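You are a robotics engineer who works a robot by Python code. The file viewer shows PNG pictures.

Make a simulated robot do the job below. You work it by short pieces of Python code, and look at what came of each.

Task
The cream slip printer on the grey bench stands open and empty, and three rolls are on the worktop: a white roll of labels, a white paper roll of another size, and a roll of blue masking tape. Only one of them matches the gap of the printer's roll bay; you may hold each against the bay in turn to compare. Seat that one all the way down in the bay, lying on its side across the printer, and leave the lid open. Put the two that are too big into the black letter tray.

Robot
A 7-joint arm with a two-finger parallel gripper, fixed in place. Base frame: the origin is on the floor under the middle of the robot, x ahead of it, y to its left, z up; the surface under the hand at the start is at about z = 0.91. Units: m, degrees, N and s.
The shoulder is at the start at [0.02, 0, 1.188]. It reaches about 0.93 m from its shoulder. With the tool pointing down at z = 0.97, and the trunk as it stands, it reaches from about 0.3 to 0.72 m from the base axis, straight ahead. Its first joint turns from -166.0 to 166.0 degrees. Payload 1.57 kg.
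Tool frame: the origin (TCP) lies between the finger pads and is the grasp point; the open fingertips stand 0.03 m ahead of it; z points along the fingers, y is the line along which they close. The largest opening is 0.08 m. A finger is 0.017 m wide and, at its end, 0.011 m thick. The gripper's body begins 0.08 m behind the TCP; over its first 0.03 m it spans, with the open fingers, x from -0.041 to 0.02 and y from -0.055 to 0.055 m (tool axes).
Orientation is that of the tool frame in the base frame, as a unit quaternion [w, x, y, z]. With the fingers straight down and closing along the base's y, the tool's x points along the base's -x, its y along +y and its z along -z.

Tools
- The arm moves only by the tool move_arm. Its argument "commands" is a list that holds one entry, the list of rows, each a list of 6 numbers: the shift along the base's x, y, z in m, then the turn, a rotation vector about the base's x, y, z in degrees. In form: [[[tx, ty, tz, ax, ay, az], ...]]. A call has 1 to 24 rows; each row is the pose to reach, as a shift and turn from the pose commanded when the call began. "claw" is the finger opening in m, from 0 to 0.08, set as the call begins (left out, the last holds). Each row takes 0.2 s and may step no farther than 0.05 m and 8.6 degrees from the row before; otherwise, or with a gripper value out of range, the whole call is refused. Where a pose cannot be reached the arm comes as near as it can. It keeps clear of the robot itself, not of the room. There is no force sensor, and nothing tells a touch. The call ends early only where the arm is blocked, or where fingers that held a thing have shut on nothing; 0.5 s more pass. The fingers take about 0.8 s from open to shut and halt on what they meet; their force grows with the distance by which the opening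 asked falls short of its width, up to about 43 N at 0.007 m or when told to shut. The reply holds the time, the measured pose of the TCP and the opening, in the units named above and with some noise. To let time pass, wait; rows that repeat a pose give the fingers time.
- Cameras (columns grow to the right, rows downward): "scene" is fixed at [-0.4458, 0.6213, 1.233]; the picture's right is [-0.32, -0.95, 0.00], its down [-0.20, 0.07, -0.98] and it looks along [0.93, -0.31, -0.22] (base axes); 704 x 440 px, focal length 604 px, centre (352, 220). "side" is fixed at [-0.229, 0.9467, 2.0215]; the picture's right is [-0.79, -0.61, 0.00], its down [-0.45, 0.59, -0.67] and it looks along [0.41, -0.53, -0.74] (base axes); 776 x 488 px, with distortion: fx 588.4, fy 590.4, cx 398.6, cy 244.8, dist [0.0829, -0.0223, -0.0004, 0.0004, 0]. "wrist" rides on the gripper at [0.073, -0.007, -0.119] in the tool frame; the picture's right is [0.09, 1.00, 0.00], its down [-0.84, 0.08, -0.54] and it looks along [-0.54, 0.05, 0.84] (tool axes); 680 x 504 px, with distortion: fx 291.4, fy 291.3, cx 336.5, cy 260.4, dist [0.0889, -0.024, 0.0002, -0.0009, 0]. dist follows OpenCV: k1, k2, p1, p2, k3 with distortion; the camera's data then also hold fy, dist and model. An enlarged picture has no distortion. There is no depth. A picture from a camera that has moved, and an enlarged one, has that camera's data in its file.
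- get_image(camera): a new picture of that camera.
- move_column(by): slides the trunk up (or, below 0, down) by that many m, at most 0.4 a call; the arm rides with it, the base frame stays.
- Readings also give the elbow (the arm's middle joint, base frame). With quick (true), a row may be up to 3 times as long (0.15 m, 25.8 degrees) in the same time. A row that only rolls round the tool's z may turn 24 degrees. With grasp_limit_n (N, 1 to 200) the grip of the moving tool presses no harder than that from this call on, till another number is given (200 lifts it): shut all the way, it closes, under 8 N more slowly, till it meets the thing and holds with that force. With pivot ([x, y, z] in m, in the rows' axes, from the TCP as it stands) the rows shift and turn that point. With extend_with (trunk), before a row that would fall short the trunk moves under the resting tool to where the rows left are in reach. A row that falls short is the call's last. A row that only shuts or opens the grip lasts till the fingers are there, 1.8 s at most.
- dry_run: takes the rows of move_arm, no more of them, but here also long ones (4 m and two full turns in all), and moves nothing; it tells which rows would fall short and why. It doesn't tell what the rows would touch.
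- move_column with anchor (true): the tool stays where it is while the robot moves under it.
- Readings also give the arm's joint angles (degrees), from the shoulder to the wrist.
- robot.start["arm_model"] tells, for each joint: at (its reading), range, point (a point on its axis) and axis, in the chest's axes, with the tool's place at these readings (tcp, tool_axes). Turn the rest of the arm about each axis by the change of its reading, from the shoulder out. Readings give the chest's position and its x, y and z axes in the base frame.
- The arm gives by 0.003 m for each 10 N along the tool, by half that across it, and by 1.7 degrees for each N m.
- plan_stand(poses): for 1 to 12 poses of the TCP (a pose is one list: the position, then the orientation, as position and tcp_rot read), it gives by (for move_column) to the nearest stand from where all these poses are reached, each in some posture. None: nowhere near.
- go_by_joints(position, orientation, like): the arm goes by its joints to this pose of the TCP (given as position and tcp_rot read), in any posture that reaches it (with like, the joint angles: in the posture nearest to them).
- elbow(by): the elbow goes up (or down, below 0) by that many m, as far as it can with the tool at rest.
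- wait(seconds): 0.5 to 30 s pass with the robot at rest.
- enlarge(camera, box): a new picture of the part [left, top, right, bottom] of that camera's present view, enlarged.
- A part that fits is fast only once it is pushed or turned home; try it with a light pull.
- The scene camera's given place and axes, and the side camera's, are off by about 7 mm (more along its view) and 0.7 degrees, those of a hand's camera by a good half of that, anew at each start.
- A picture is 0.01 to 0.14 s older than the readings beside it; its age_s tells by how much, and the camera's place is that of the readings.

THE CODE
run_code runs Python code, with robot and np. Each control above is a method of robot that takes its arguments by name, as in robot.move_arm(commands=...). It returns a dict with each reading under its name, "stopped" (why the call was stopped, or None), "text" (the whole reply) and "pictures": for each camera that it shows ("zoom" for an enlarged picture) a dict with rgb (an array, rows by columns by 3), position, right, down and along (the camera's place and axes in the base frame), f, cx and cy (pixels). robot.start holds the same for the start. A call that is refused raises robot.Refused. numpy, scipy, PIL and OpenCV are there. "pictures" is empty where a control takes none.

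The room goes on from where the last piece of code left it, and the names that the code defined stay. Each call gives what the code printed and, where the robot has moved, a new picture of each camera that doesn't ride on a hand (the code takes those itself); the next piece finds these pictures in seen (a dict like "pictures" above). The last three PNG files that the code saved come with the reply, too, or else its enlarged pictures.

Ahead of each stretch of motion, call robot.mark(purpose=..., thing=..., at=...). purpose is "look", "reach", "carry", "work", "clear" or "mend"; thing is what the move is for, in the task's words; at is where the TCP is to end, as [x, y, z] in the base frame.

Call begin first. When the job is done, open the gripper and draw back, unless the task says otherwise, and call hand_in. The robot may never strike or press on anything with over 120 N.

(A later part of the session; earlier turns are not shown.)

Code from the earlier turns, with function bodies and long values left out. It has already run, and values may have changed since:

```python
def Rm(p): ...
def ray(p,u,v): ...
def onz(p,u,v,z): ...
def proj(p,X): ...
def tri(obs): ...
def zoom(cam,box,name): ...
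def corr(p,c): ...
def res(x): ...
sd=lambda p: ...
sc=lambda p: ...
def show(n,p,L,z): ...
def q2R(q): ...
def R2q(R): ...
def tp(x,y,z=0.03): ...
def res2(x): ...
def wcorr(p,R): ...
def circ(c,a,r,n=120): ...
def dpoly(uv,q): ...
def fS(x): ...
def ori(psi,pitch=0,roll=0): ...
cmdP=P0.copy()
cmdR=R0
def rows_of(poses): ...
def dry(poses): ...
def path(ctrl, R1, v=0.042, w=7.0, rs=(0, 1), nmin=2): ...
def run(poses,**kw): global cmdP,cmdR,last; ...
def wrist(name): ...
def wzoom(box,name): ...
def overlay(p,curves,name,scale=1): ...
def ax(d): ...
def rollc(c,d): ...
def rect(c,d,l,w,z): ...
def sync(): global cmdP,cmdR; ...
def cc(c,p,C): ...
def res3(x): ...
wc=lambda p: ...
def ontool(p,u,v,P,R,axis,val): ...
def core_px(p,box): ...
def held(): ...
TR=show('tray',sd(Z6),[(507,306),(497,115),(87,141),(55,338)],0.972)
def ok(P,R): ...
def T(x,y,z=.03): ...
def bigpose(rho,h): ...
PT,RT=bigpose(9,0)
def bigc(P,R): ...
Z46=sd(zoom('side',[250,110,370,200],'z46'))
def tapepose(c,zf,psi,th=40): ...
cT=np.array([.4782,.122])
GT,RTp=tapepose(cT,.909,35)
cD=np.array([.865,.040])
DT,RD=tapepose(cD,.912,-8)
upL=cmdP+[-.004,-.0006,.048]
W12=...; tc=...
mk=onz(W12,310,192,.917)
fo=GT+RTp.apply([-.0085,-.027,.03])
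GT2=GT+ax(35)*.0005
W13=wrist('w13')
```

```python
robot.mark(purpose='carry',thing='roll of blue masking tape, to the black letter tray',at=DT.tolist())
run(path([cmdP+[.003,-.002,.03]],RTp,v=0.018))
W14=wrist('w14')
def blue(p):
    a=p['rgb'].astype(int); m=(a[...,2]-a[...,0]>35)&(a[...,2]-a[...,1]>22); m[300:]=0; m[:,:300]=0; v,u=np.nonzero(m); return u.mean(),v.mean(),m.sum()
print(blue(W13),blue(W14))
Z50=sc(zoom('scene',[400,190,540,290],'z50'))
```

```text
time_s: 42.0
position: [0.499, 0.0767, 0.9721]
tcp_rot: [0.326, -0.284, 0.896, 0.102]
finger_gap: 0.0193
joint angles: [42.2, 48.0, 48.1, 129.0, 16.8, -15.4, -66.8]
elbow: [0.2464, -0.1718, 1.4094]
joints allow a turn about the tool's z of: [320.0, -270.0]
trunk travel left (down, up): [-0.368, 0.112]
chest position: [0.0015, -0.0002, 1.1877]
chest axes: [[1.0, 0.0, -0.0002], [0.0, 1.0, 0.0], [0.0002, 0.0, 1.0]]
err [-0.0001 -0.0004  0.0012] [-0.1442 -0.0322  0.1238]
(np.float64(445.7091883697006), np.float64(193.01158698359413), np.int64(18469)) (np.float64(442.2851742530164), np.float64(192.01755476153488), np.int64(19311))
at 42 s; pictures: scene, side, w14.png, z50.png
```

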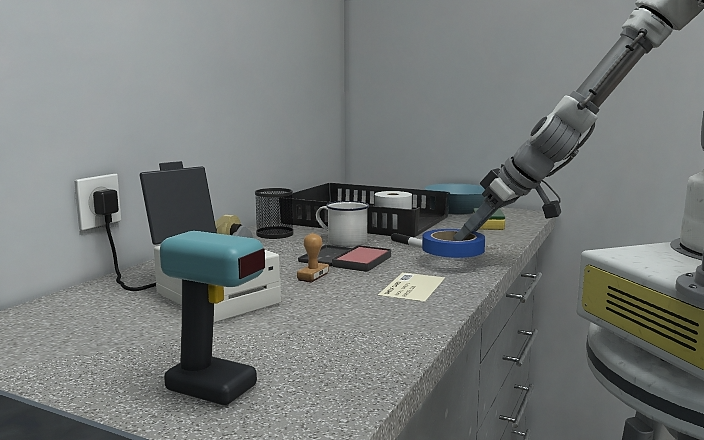

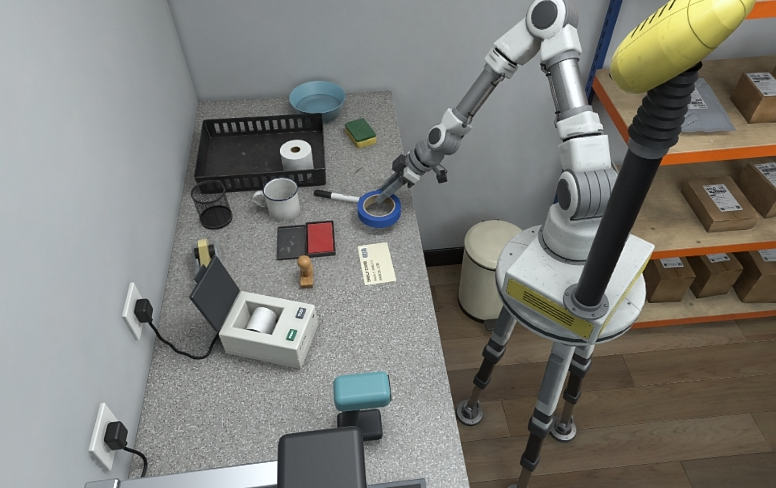

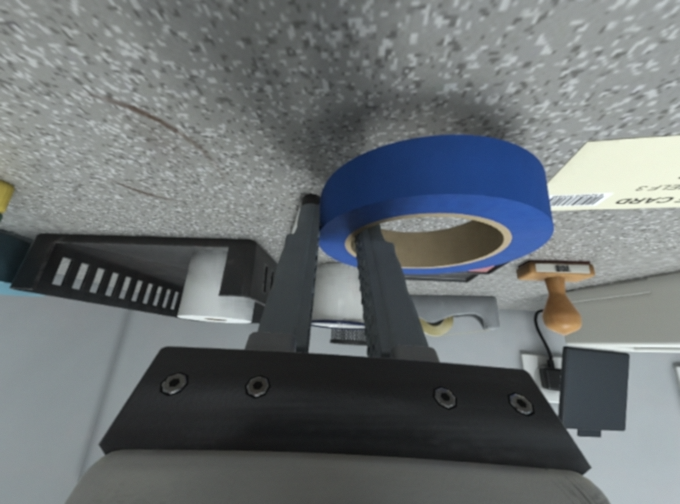

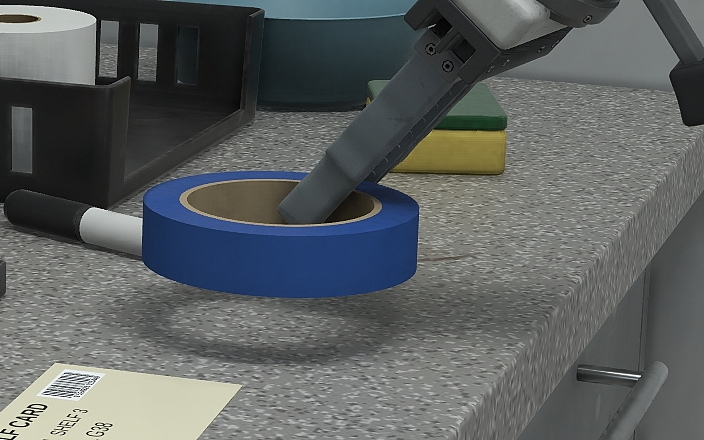

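```python
tin=RTp.inv().apply(np.array([cT[0],cT[1],.909])-GT)   # tape's bottom centre in the tool frame
preD=DT+[0,0,.072]
pp=path([cmdP+[.02,-.015,.10],preD+[-.03,-.005,.08],preD],RD,v=0.038,rs=(.05,.9))
for P,R in pp:
    c=P+R.apply(tin); gap=np.linalg.norm(c[:2]-[.7794,.1164])-.0965; print(c,round(gap,3)); assert gap>.012 or c[2]>1.004
run(pp)
W15=wrist('w15'); print(blue(W15))
c=np.array(last['position'])+cmdR.apply(tin)
Z51=sd(zoom('side',[230,70,410,210],'z51')); overlay(Z51,tc(c,c[2])+tc(cD,.912)[1:2]+[np.vstack([TR,TR[:1]])],'z51o',1.5)
Z52=sc(zoom('scene',[340,140,500,250],'z52'))
```

```text
[0.4839 0.1189 0.9471] 0.199
[0.4982 0.1143 0.9684] 0.185
[0.5301 0.1066 0.9913] 0.153
[0.5666 0.0985 1.0071] 0.117
[0.605  0.0901 1.0182] 0.08
[0.6446 0.0816 1.0257] 0.043
[0.6847 0.073  1.0301] 0.008
[0.7251 0.0644 1.0315] -0.021
[0.7655 0.056  1.0295] -0.035
[0.8054 0.048  1.0229] -0.023
[0.8426 0.0414 1.0089] 0.002
[0.8612 0.0397 0.9916] 0.016
[0.865 0.04  0.984] 0.018
time_s: 45.1
position: [0.8476, -0.003, 1.0174]
tcp_rot: [0.34, 0.067, 0.937, -0.025]
finger_gap: 0.0193
joint angles: [-11.3, 74.5, -33.3, 37.3, 34.1, 34.1, -1.1]
elbow: [0.3711, 0.0507, 1.2545]
joints allow a turn about the tool's z of: [180.0, -190.0]
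trunk travel left (down, up): [-0.368, 0.112]
chest position: [0.0016, -0.0003, 1.1878]
chest axes: [[1.0, 0.0, -0.0002], [0.0, 1.0, 0.0001], [0.0002, -0.0001, 1.0]]
err [-0.0007  0.0005  0.0015] [-0.0582  0.1164 -0.2069]
(np.float64(442.90437229662825), np.float64(191.06748658085363), np.int64(19189))
at 45 s; pictures: scene, side, z51.png, z51o.png, z52.png
```

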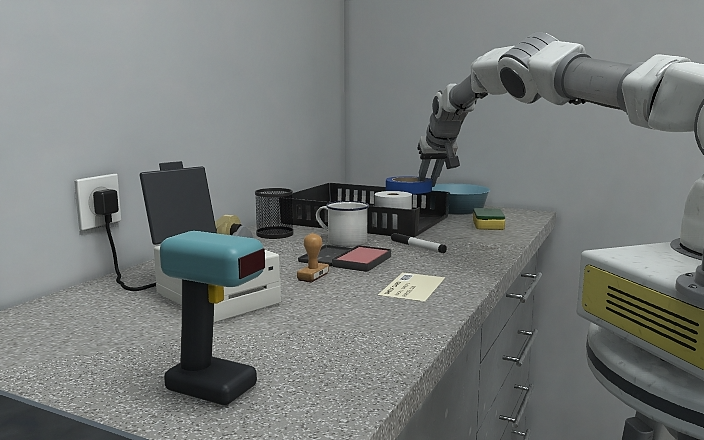

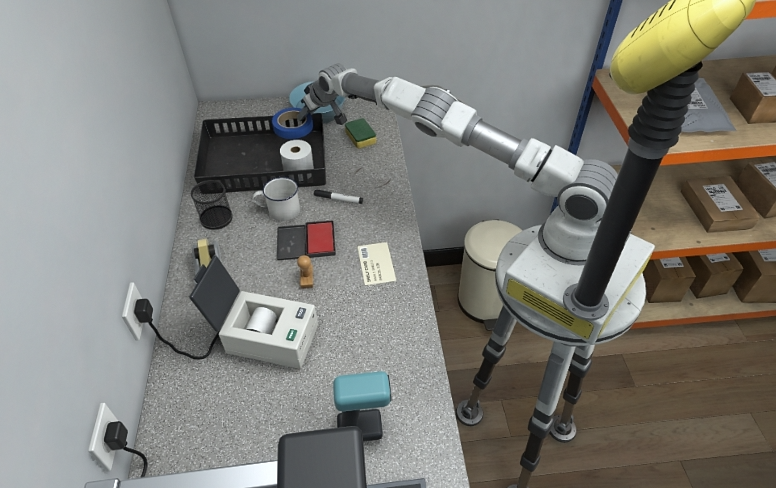

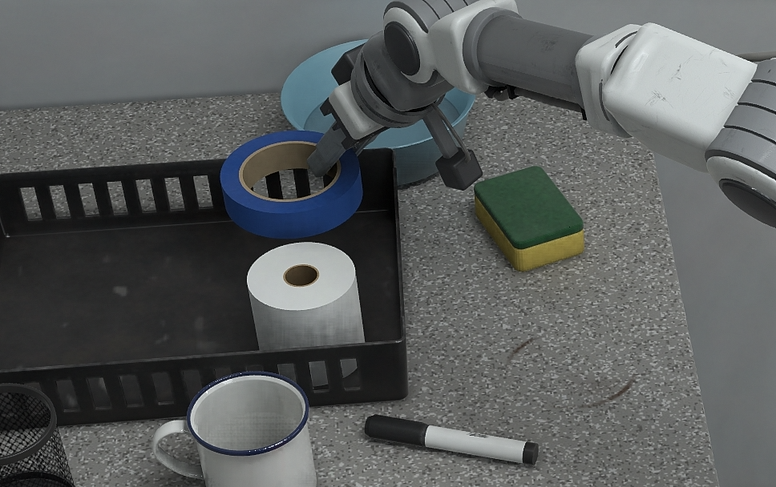

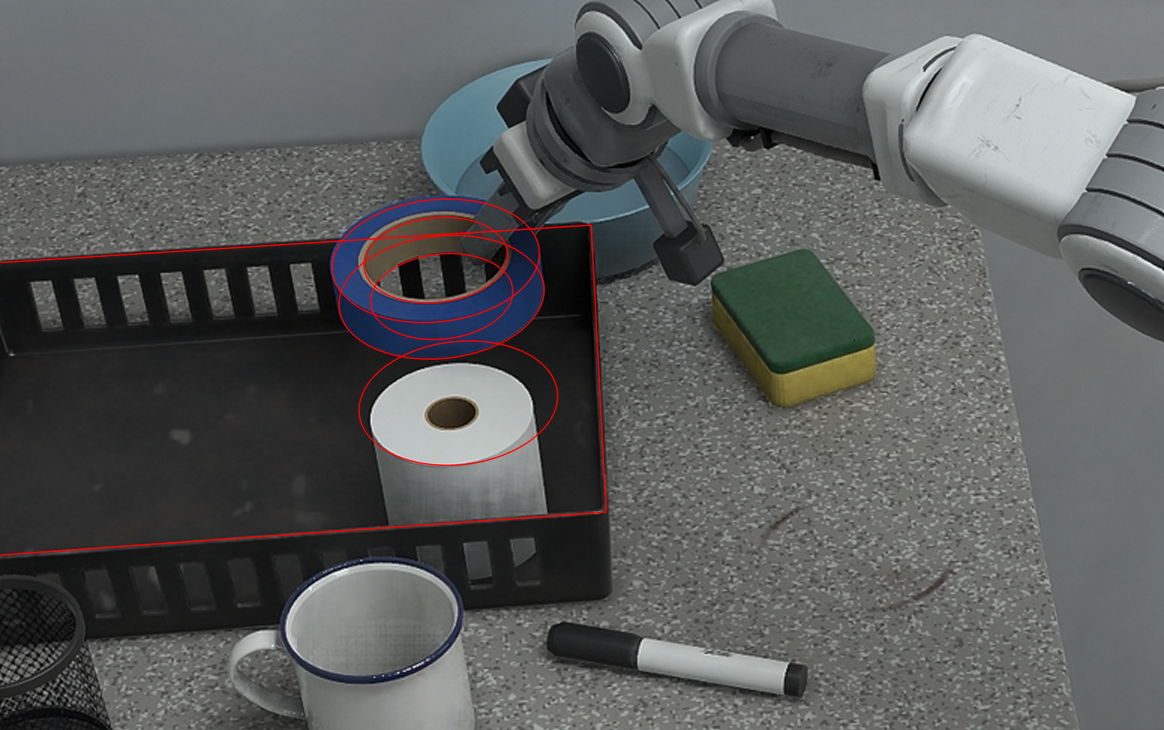

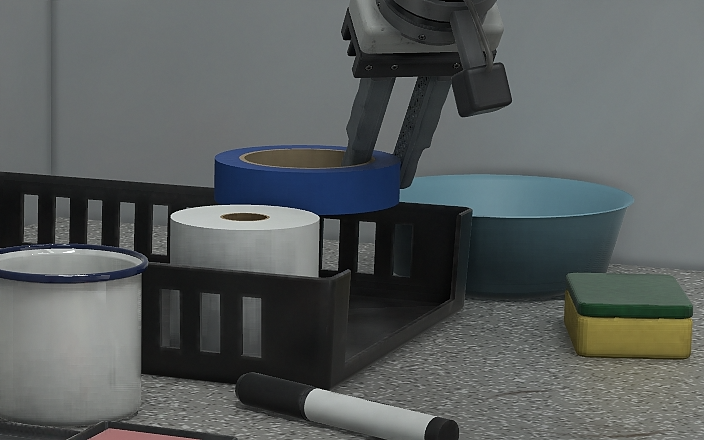

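```python
DT2=DT+[-.001,.001,-.0003]
run(path([DT2],RD,v=0.02))
W16=wrist('w16'); print(blue(W16))
Z53=sd(zoom('side',[250,90,390,195],'z53'))
Z54=sc(zoom('scene',[340,140,500,250],'z54'))
```

```text
time_s: 46.8
position: [0.8478, -0.0037, 0.9464]
tcp_rot: [0.34, 0.068, 0.938, -0.024]
finger_gap: 0.0194
joint angles: [-10.2, 81.7, -32.0, 34.0, 34.0, 29.7, 0.1]
elbow: [0.3803, 0.0467, 1.2121]
joints allow a turn about the tool's z of: [180.0, -190.0]
trunk travel left (down, up): [-0.368, 0.112]
chest position: [0.0014, -0.0002, 1.1878]
chest axes: [[1.0, 0.0, 0.0], [0.0, 1.0, 0.0], [0.0, 0.0, 1.0]]
err [ 0.0005 -0.0012  0.0028] [ 0.0911  0.1451 -0.2674]
(np.float64(439.842606330366), np.float64(193.80254698318495), np.int64(16176))
at 47 s; pictures: scene, side, w16.png, z53.png, z54.png
```

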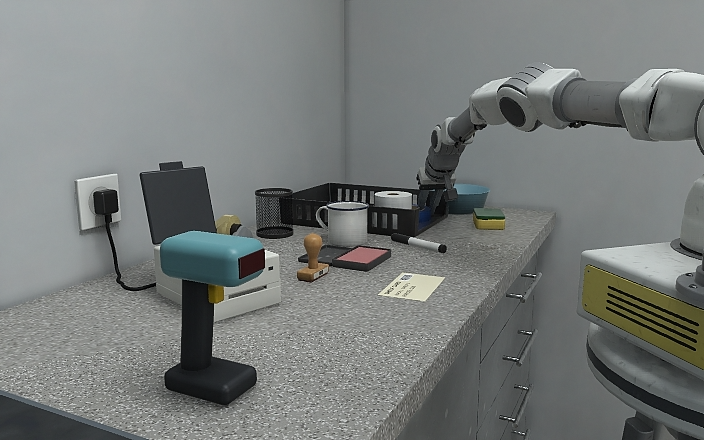

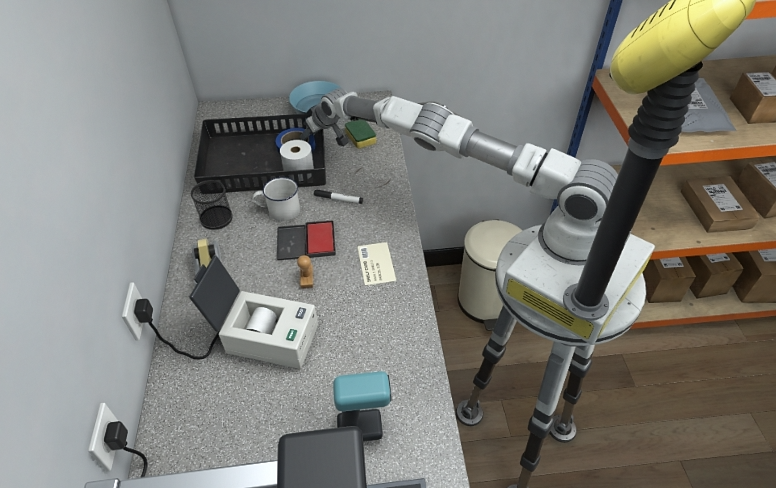

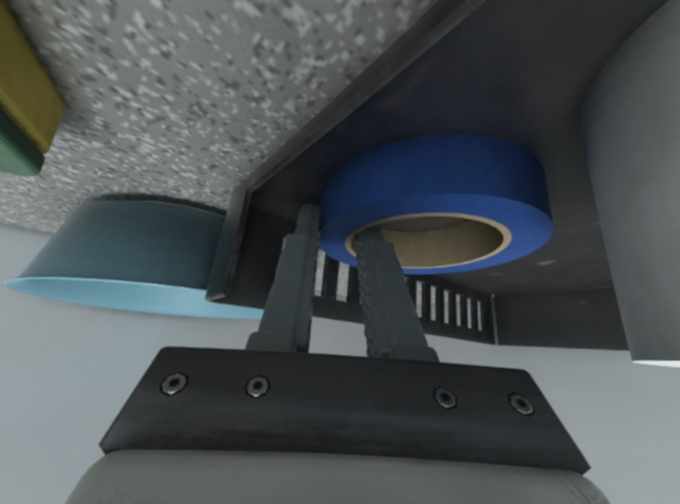

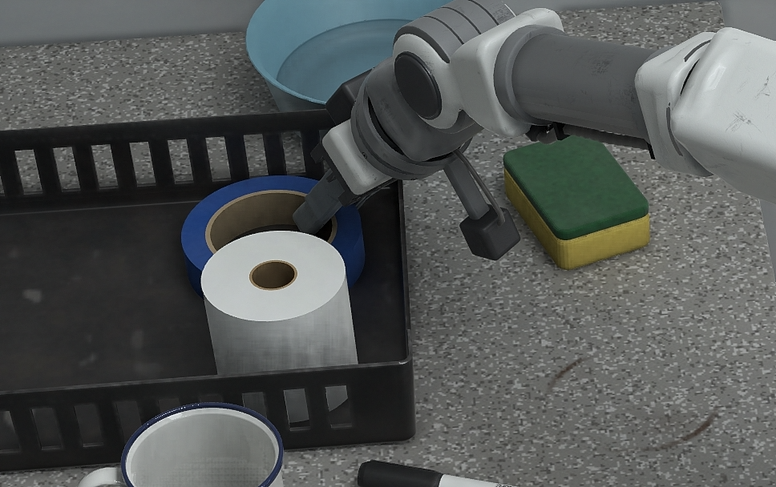

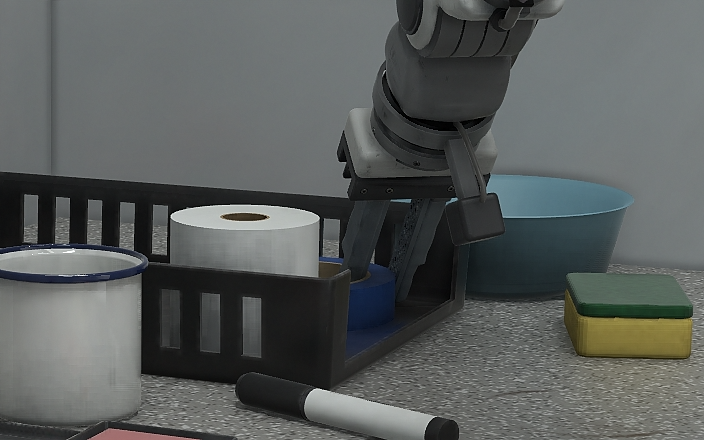

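```python
end=cmdP+[-.11,-.005,.16]
robot.mark(purpose='clear',thing='roll of blue masking tape, in the black letter tray',at=end.tolist())
run([(cmdP.copy(),RD)],claw=0.035)
run(path([cmdP+[-.005,0,.10],end],RD,v=0.035))
Z55=sd(zoom('side',[180,80,400,220],'z55'))
Z56=sd(zoom('side',[180,240,340,380],'z56'))
W17=wrist('w17')
```

```text
time_s: 47.3
position: [0.847, -0.0034, 0.9445]
tcp_rot: [0.34, 0.068, 0.938, -0.024]
finger_gap: 0.0352
joint angles: [-10.2, 81.8, -32.0, 33.9, 34.0, 29.7, 0.2]
elbow: [0.3782, 0.0438, 1.211]
joints allow a turn about the tool's z of: [180.0, -190.0]
trunk travel left (down, up): [-0.368, 0.112]
chest position: [0.0014, -0.0002, 1.1877]
chest axes: [[1.0, 0.0, 0.0], [0.0, 1.0, 0.0], [0.0, 0.0, 1.0]]
err [-0.0003 -0.0009  0.0009] [ 0.0911  0.1451 -0.2674]
time_s: 49.4
position: [0.7393, -0.0072, 1.105]
tcp_rot: [0.34, 0.067, 0.938, -0.023]
finger_gap: 0.0352
joint angles: [-19.9, 46.6, -30.6, 79.0, 36.5, 21.8, -15.8]
elbow: [0.2906, 0.0786, 1.4121]
joints allow a turn about the tool's z of: [210.0, -230.0]
trunk travel left (down, up): [-0.368, 0.112]
chest position: [0.0014, -0.0002, 1.188]
chest axes: [[1.0, 0.0, 0.0], [0.0, 1.0, 0.0], [0.0, 0.0, 1.0]]
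err [0.002  0.0003 0.0014] [ 0.1594  0.1404 -0.121 ]
at 49 s; pictures: scene, side, z55.png, z56.png, w17.png
```

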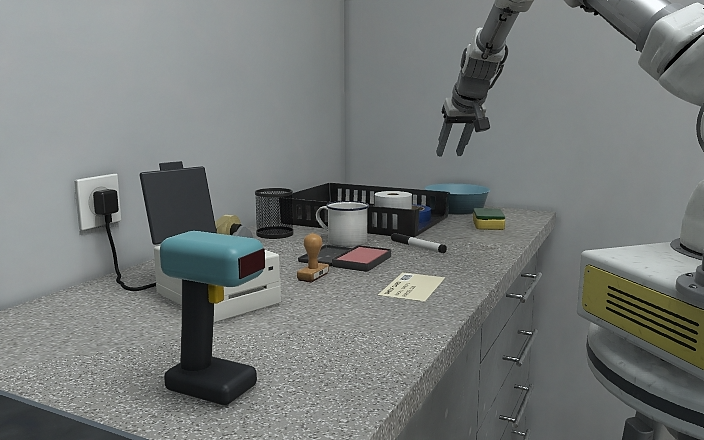

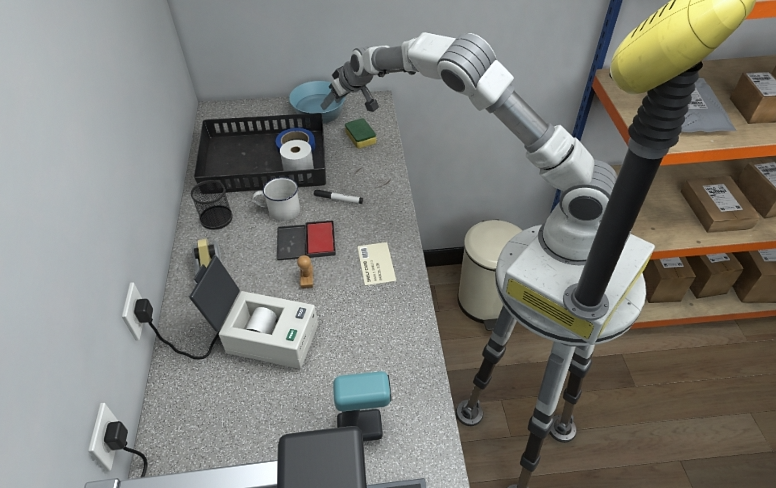

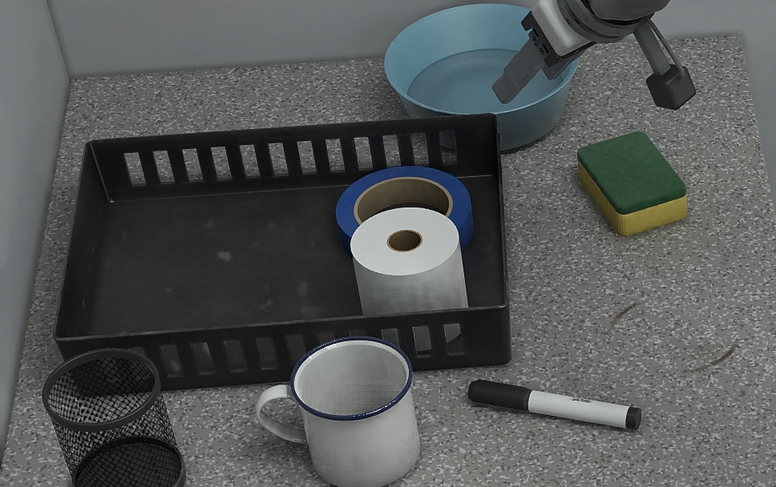

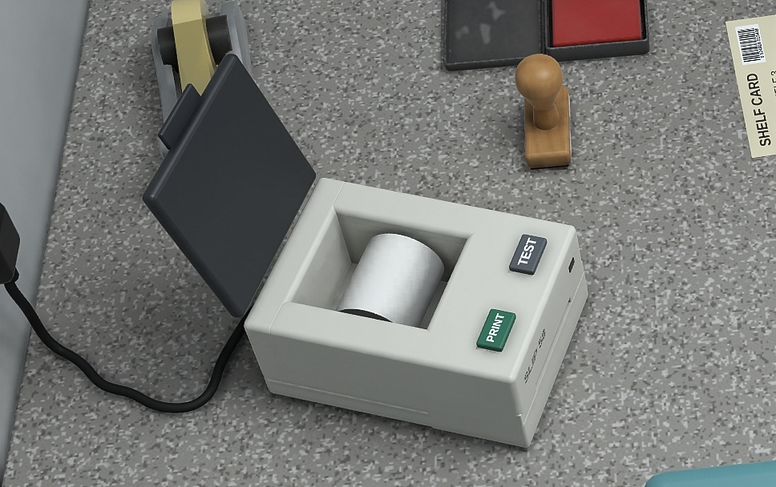

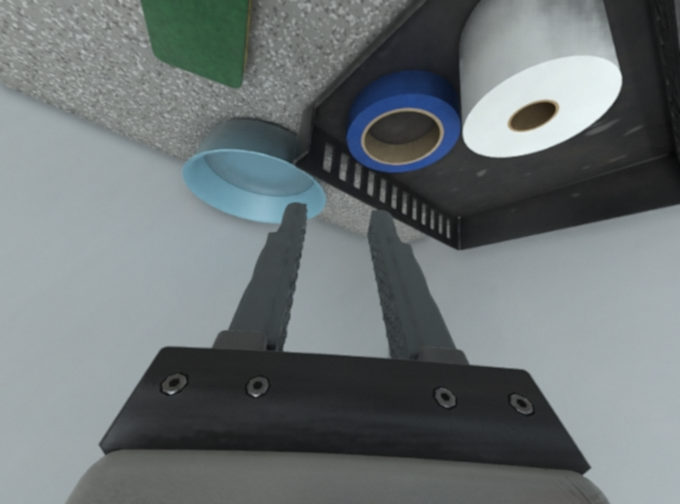

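```python
end=cmdP+[-.06,0,.035]
robot.mark(purpose='clear',thing='black letter tray',at=end.tolist())
run(path([end],RD,v=0.035),claw=0.08)
```

```text
time_s: 50.3
position: [0.6785, -0.006, 1.1382]
tcp_rot: [0.342, 0.067, 0.937, -0.024]
finger_gap: 0.0799
joint angles: [-24.0, 34.9, -31.8, 93.7, 34.4, 18.0, -17.7]
elbow: [0.2364, 0.079, 1.4684]
joints allow a turn about the tool's z of: [210.0, -230.0]
trunk travel left (down, up): [-0.368, 0.112]
chest position: [0.0018, -0.0002, 1.1884]
chest axes: [[1.0, 0.0, -0.0004], [0.0, 1.0, -0.0001], [0.0004, 0.0001, 1.0]]
err [ 0.0012  0.0015 -0.0004] [ 0.0343 -0.106  -0.1622]
at 50 s; pictures: scene, side
```

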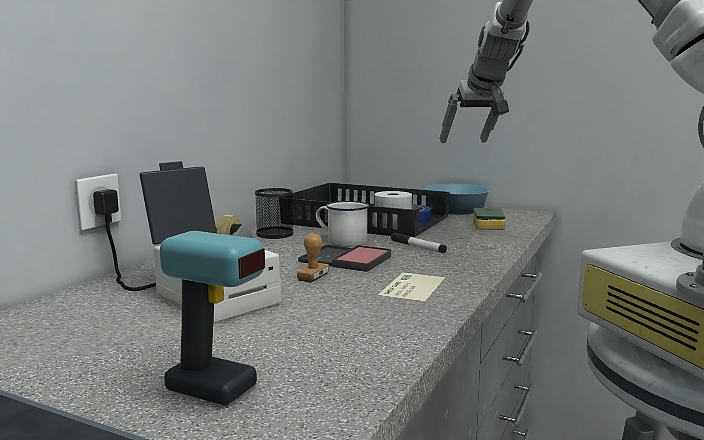

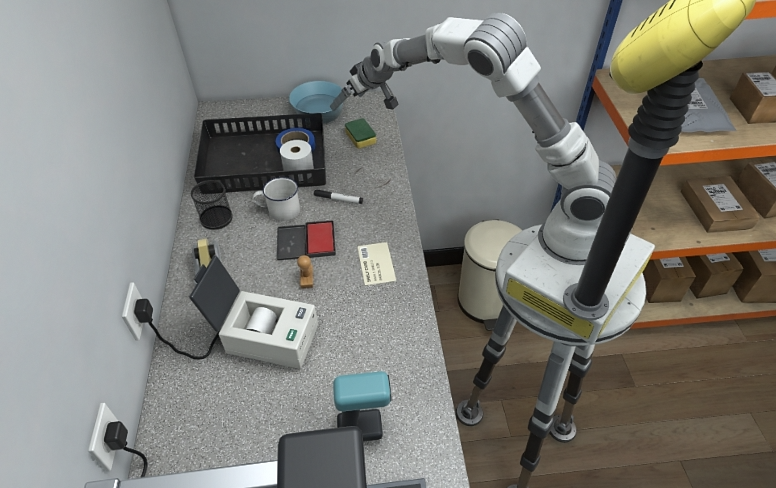

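Request:
hand_in()

```text
Handed in.
```

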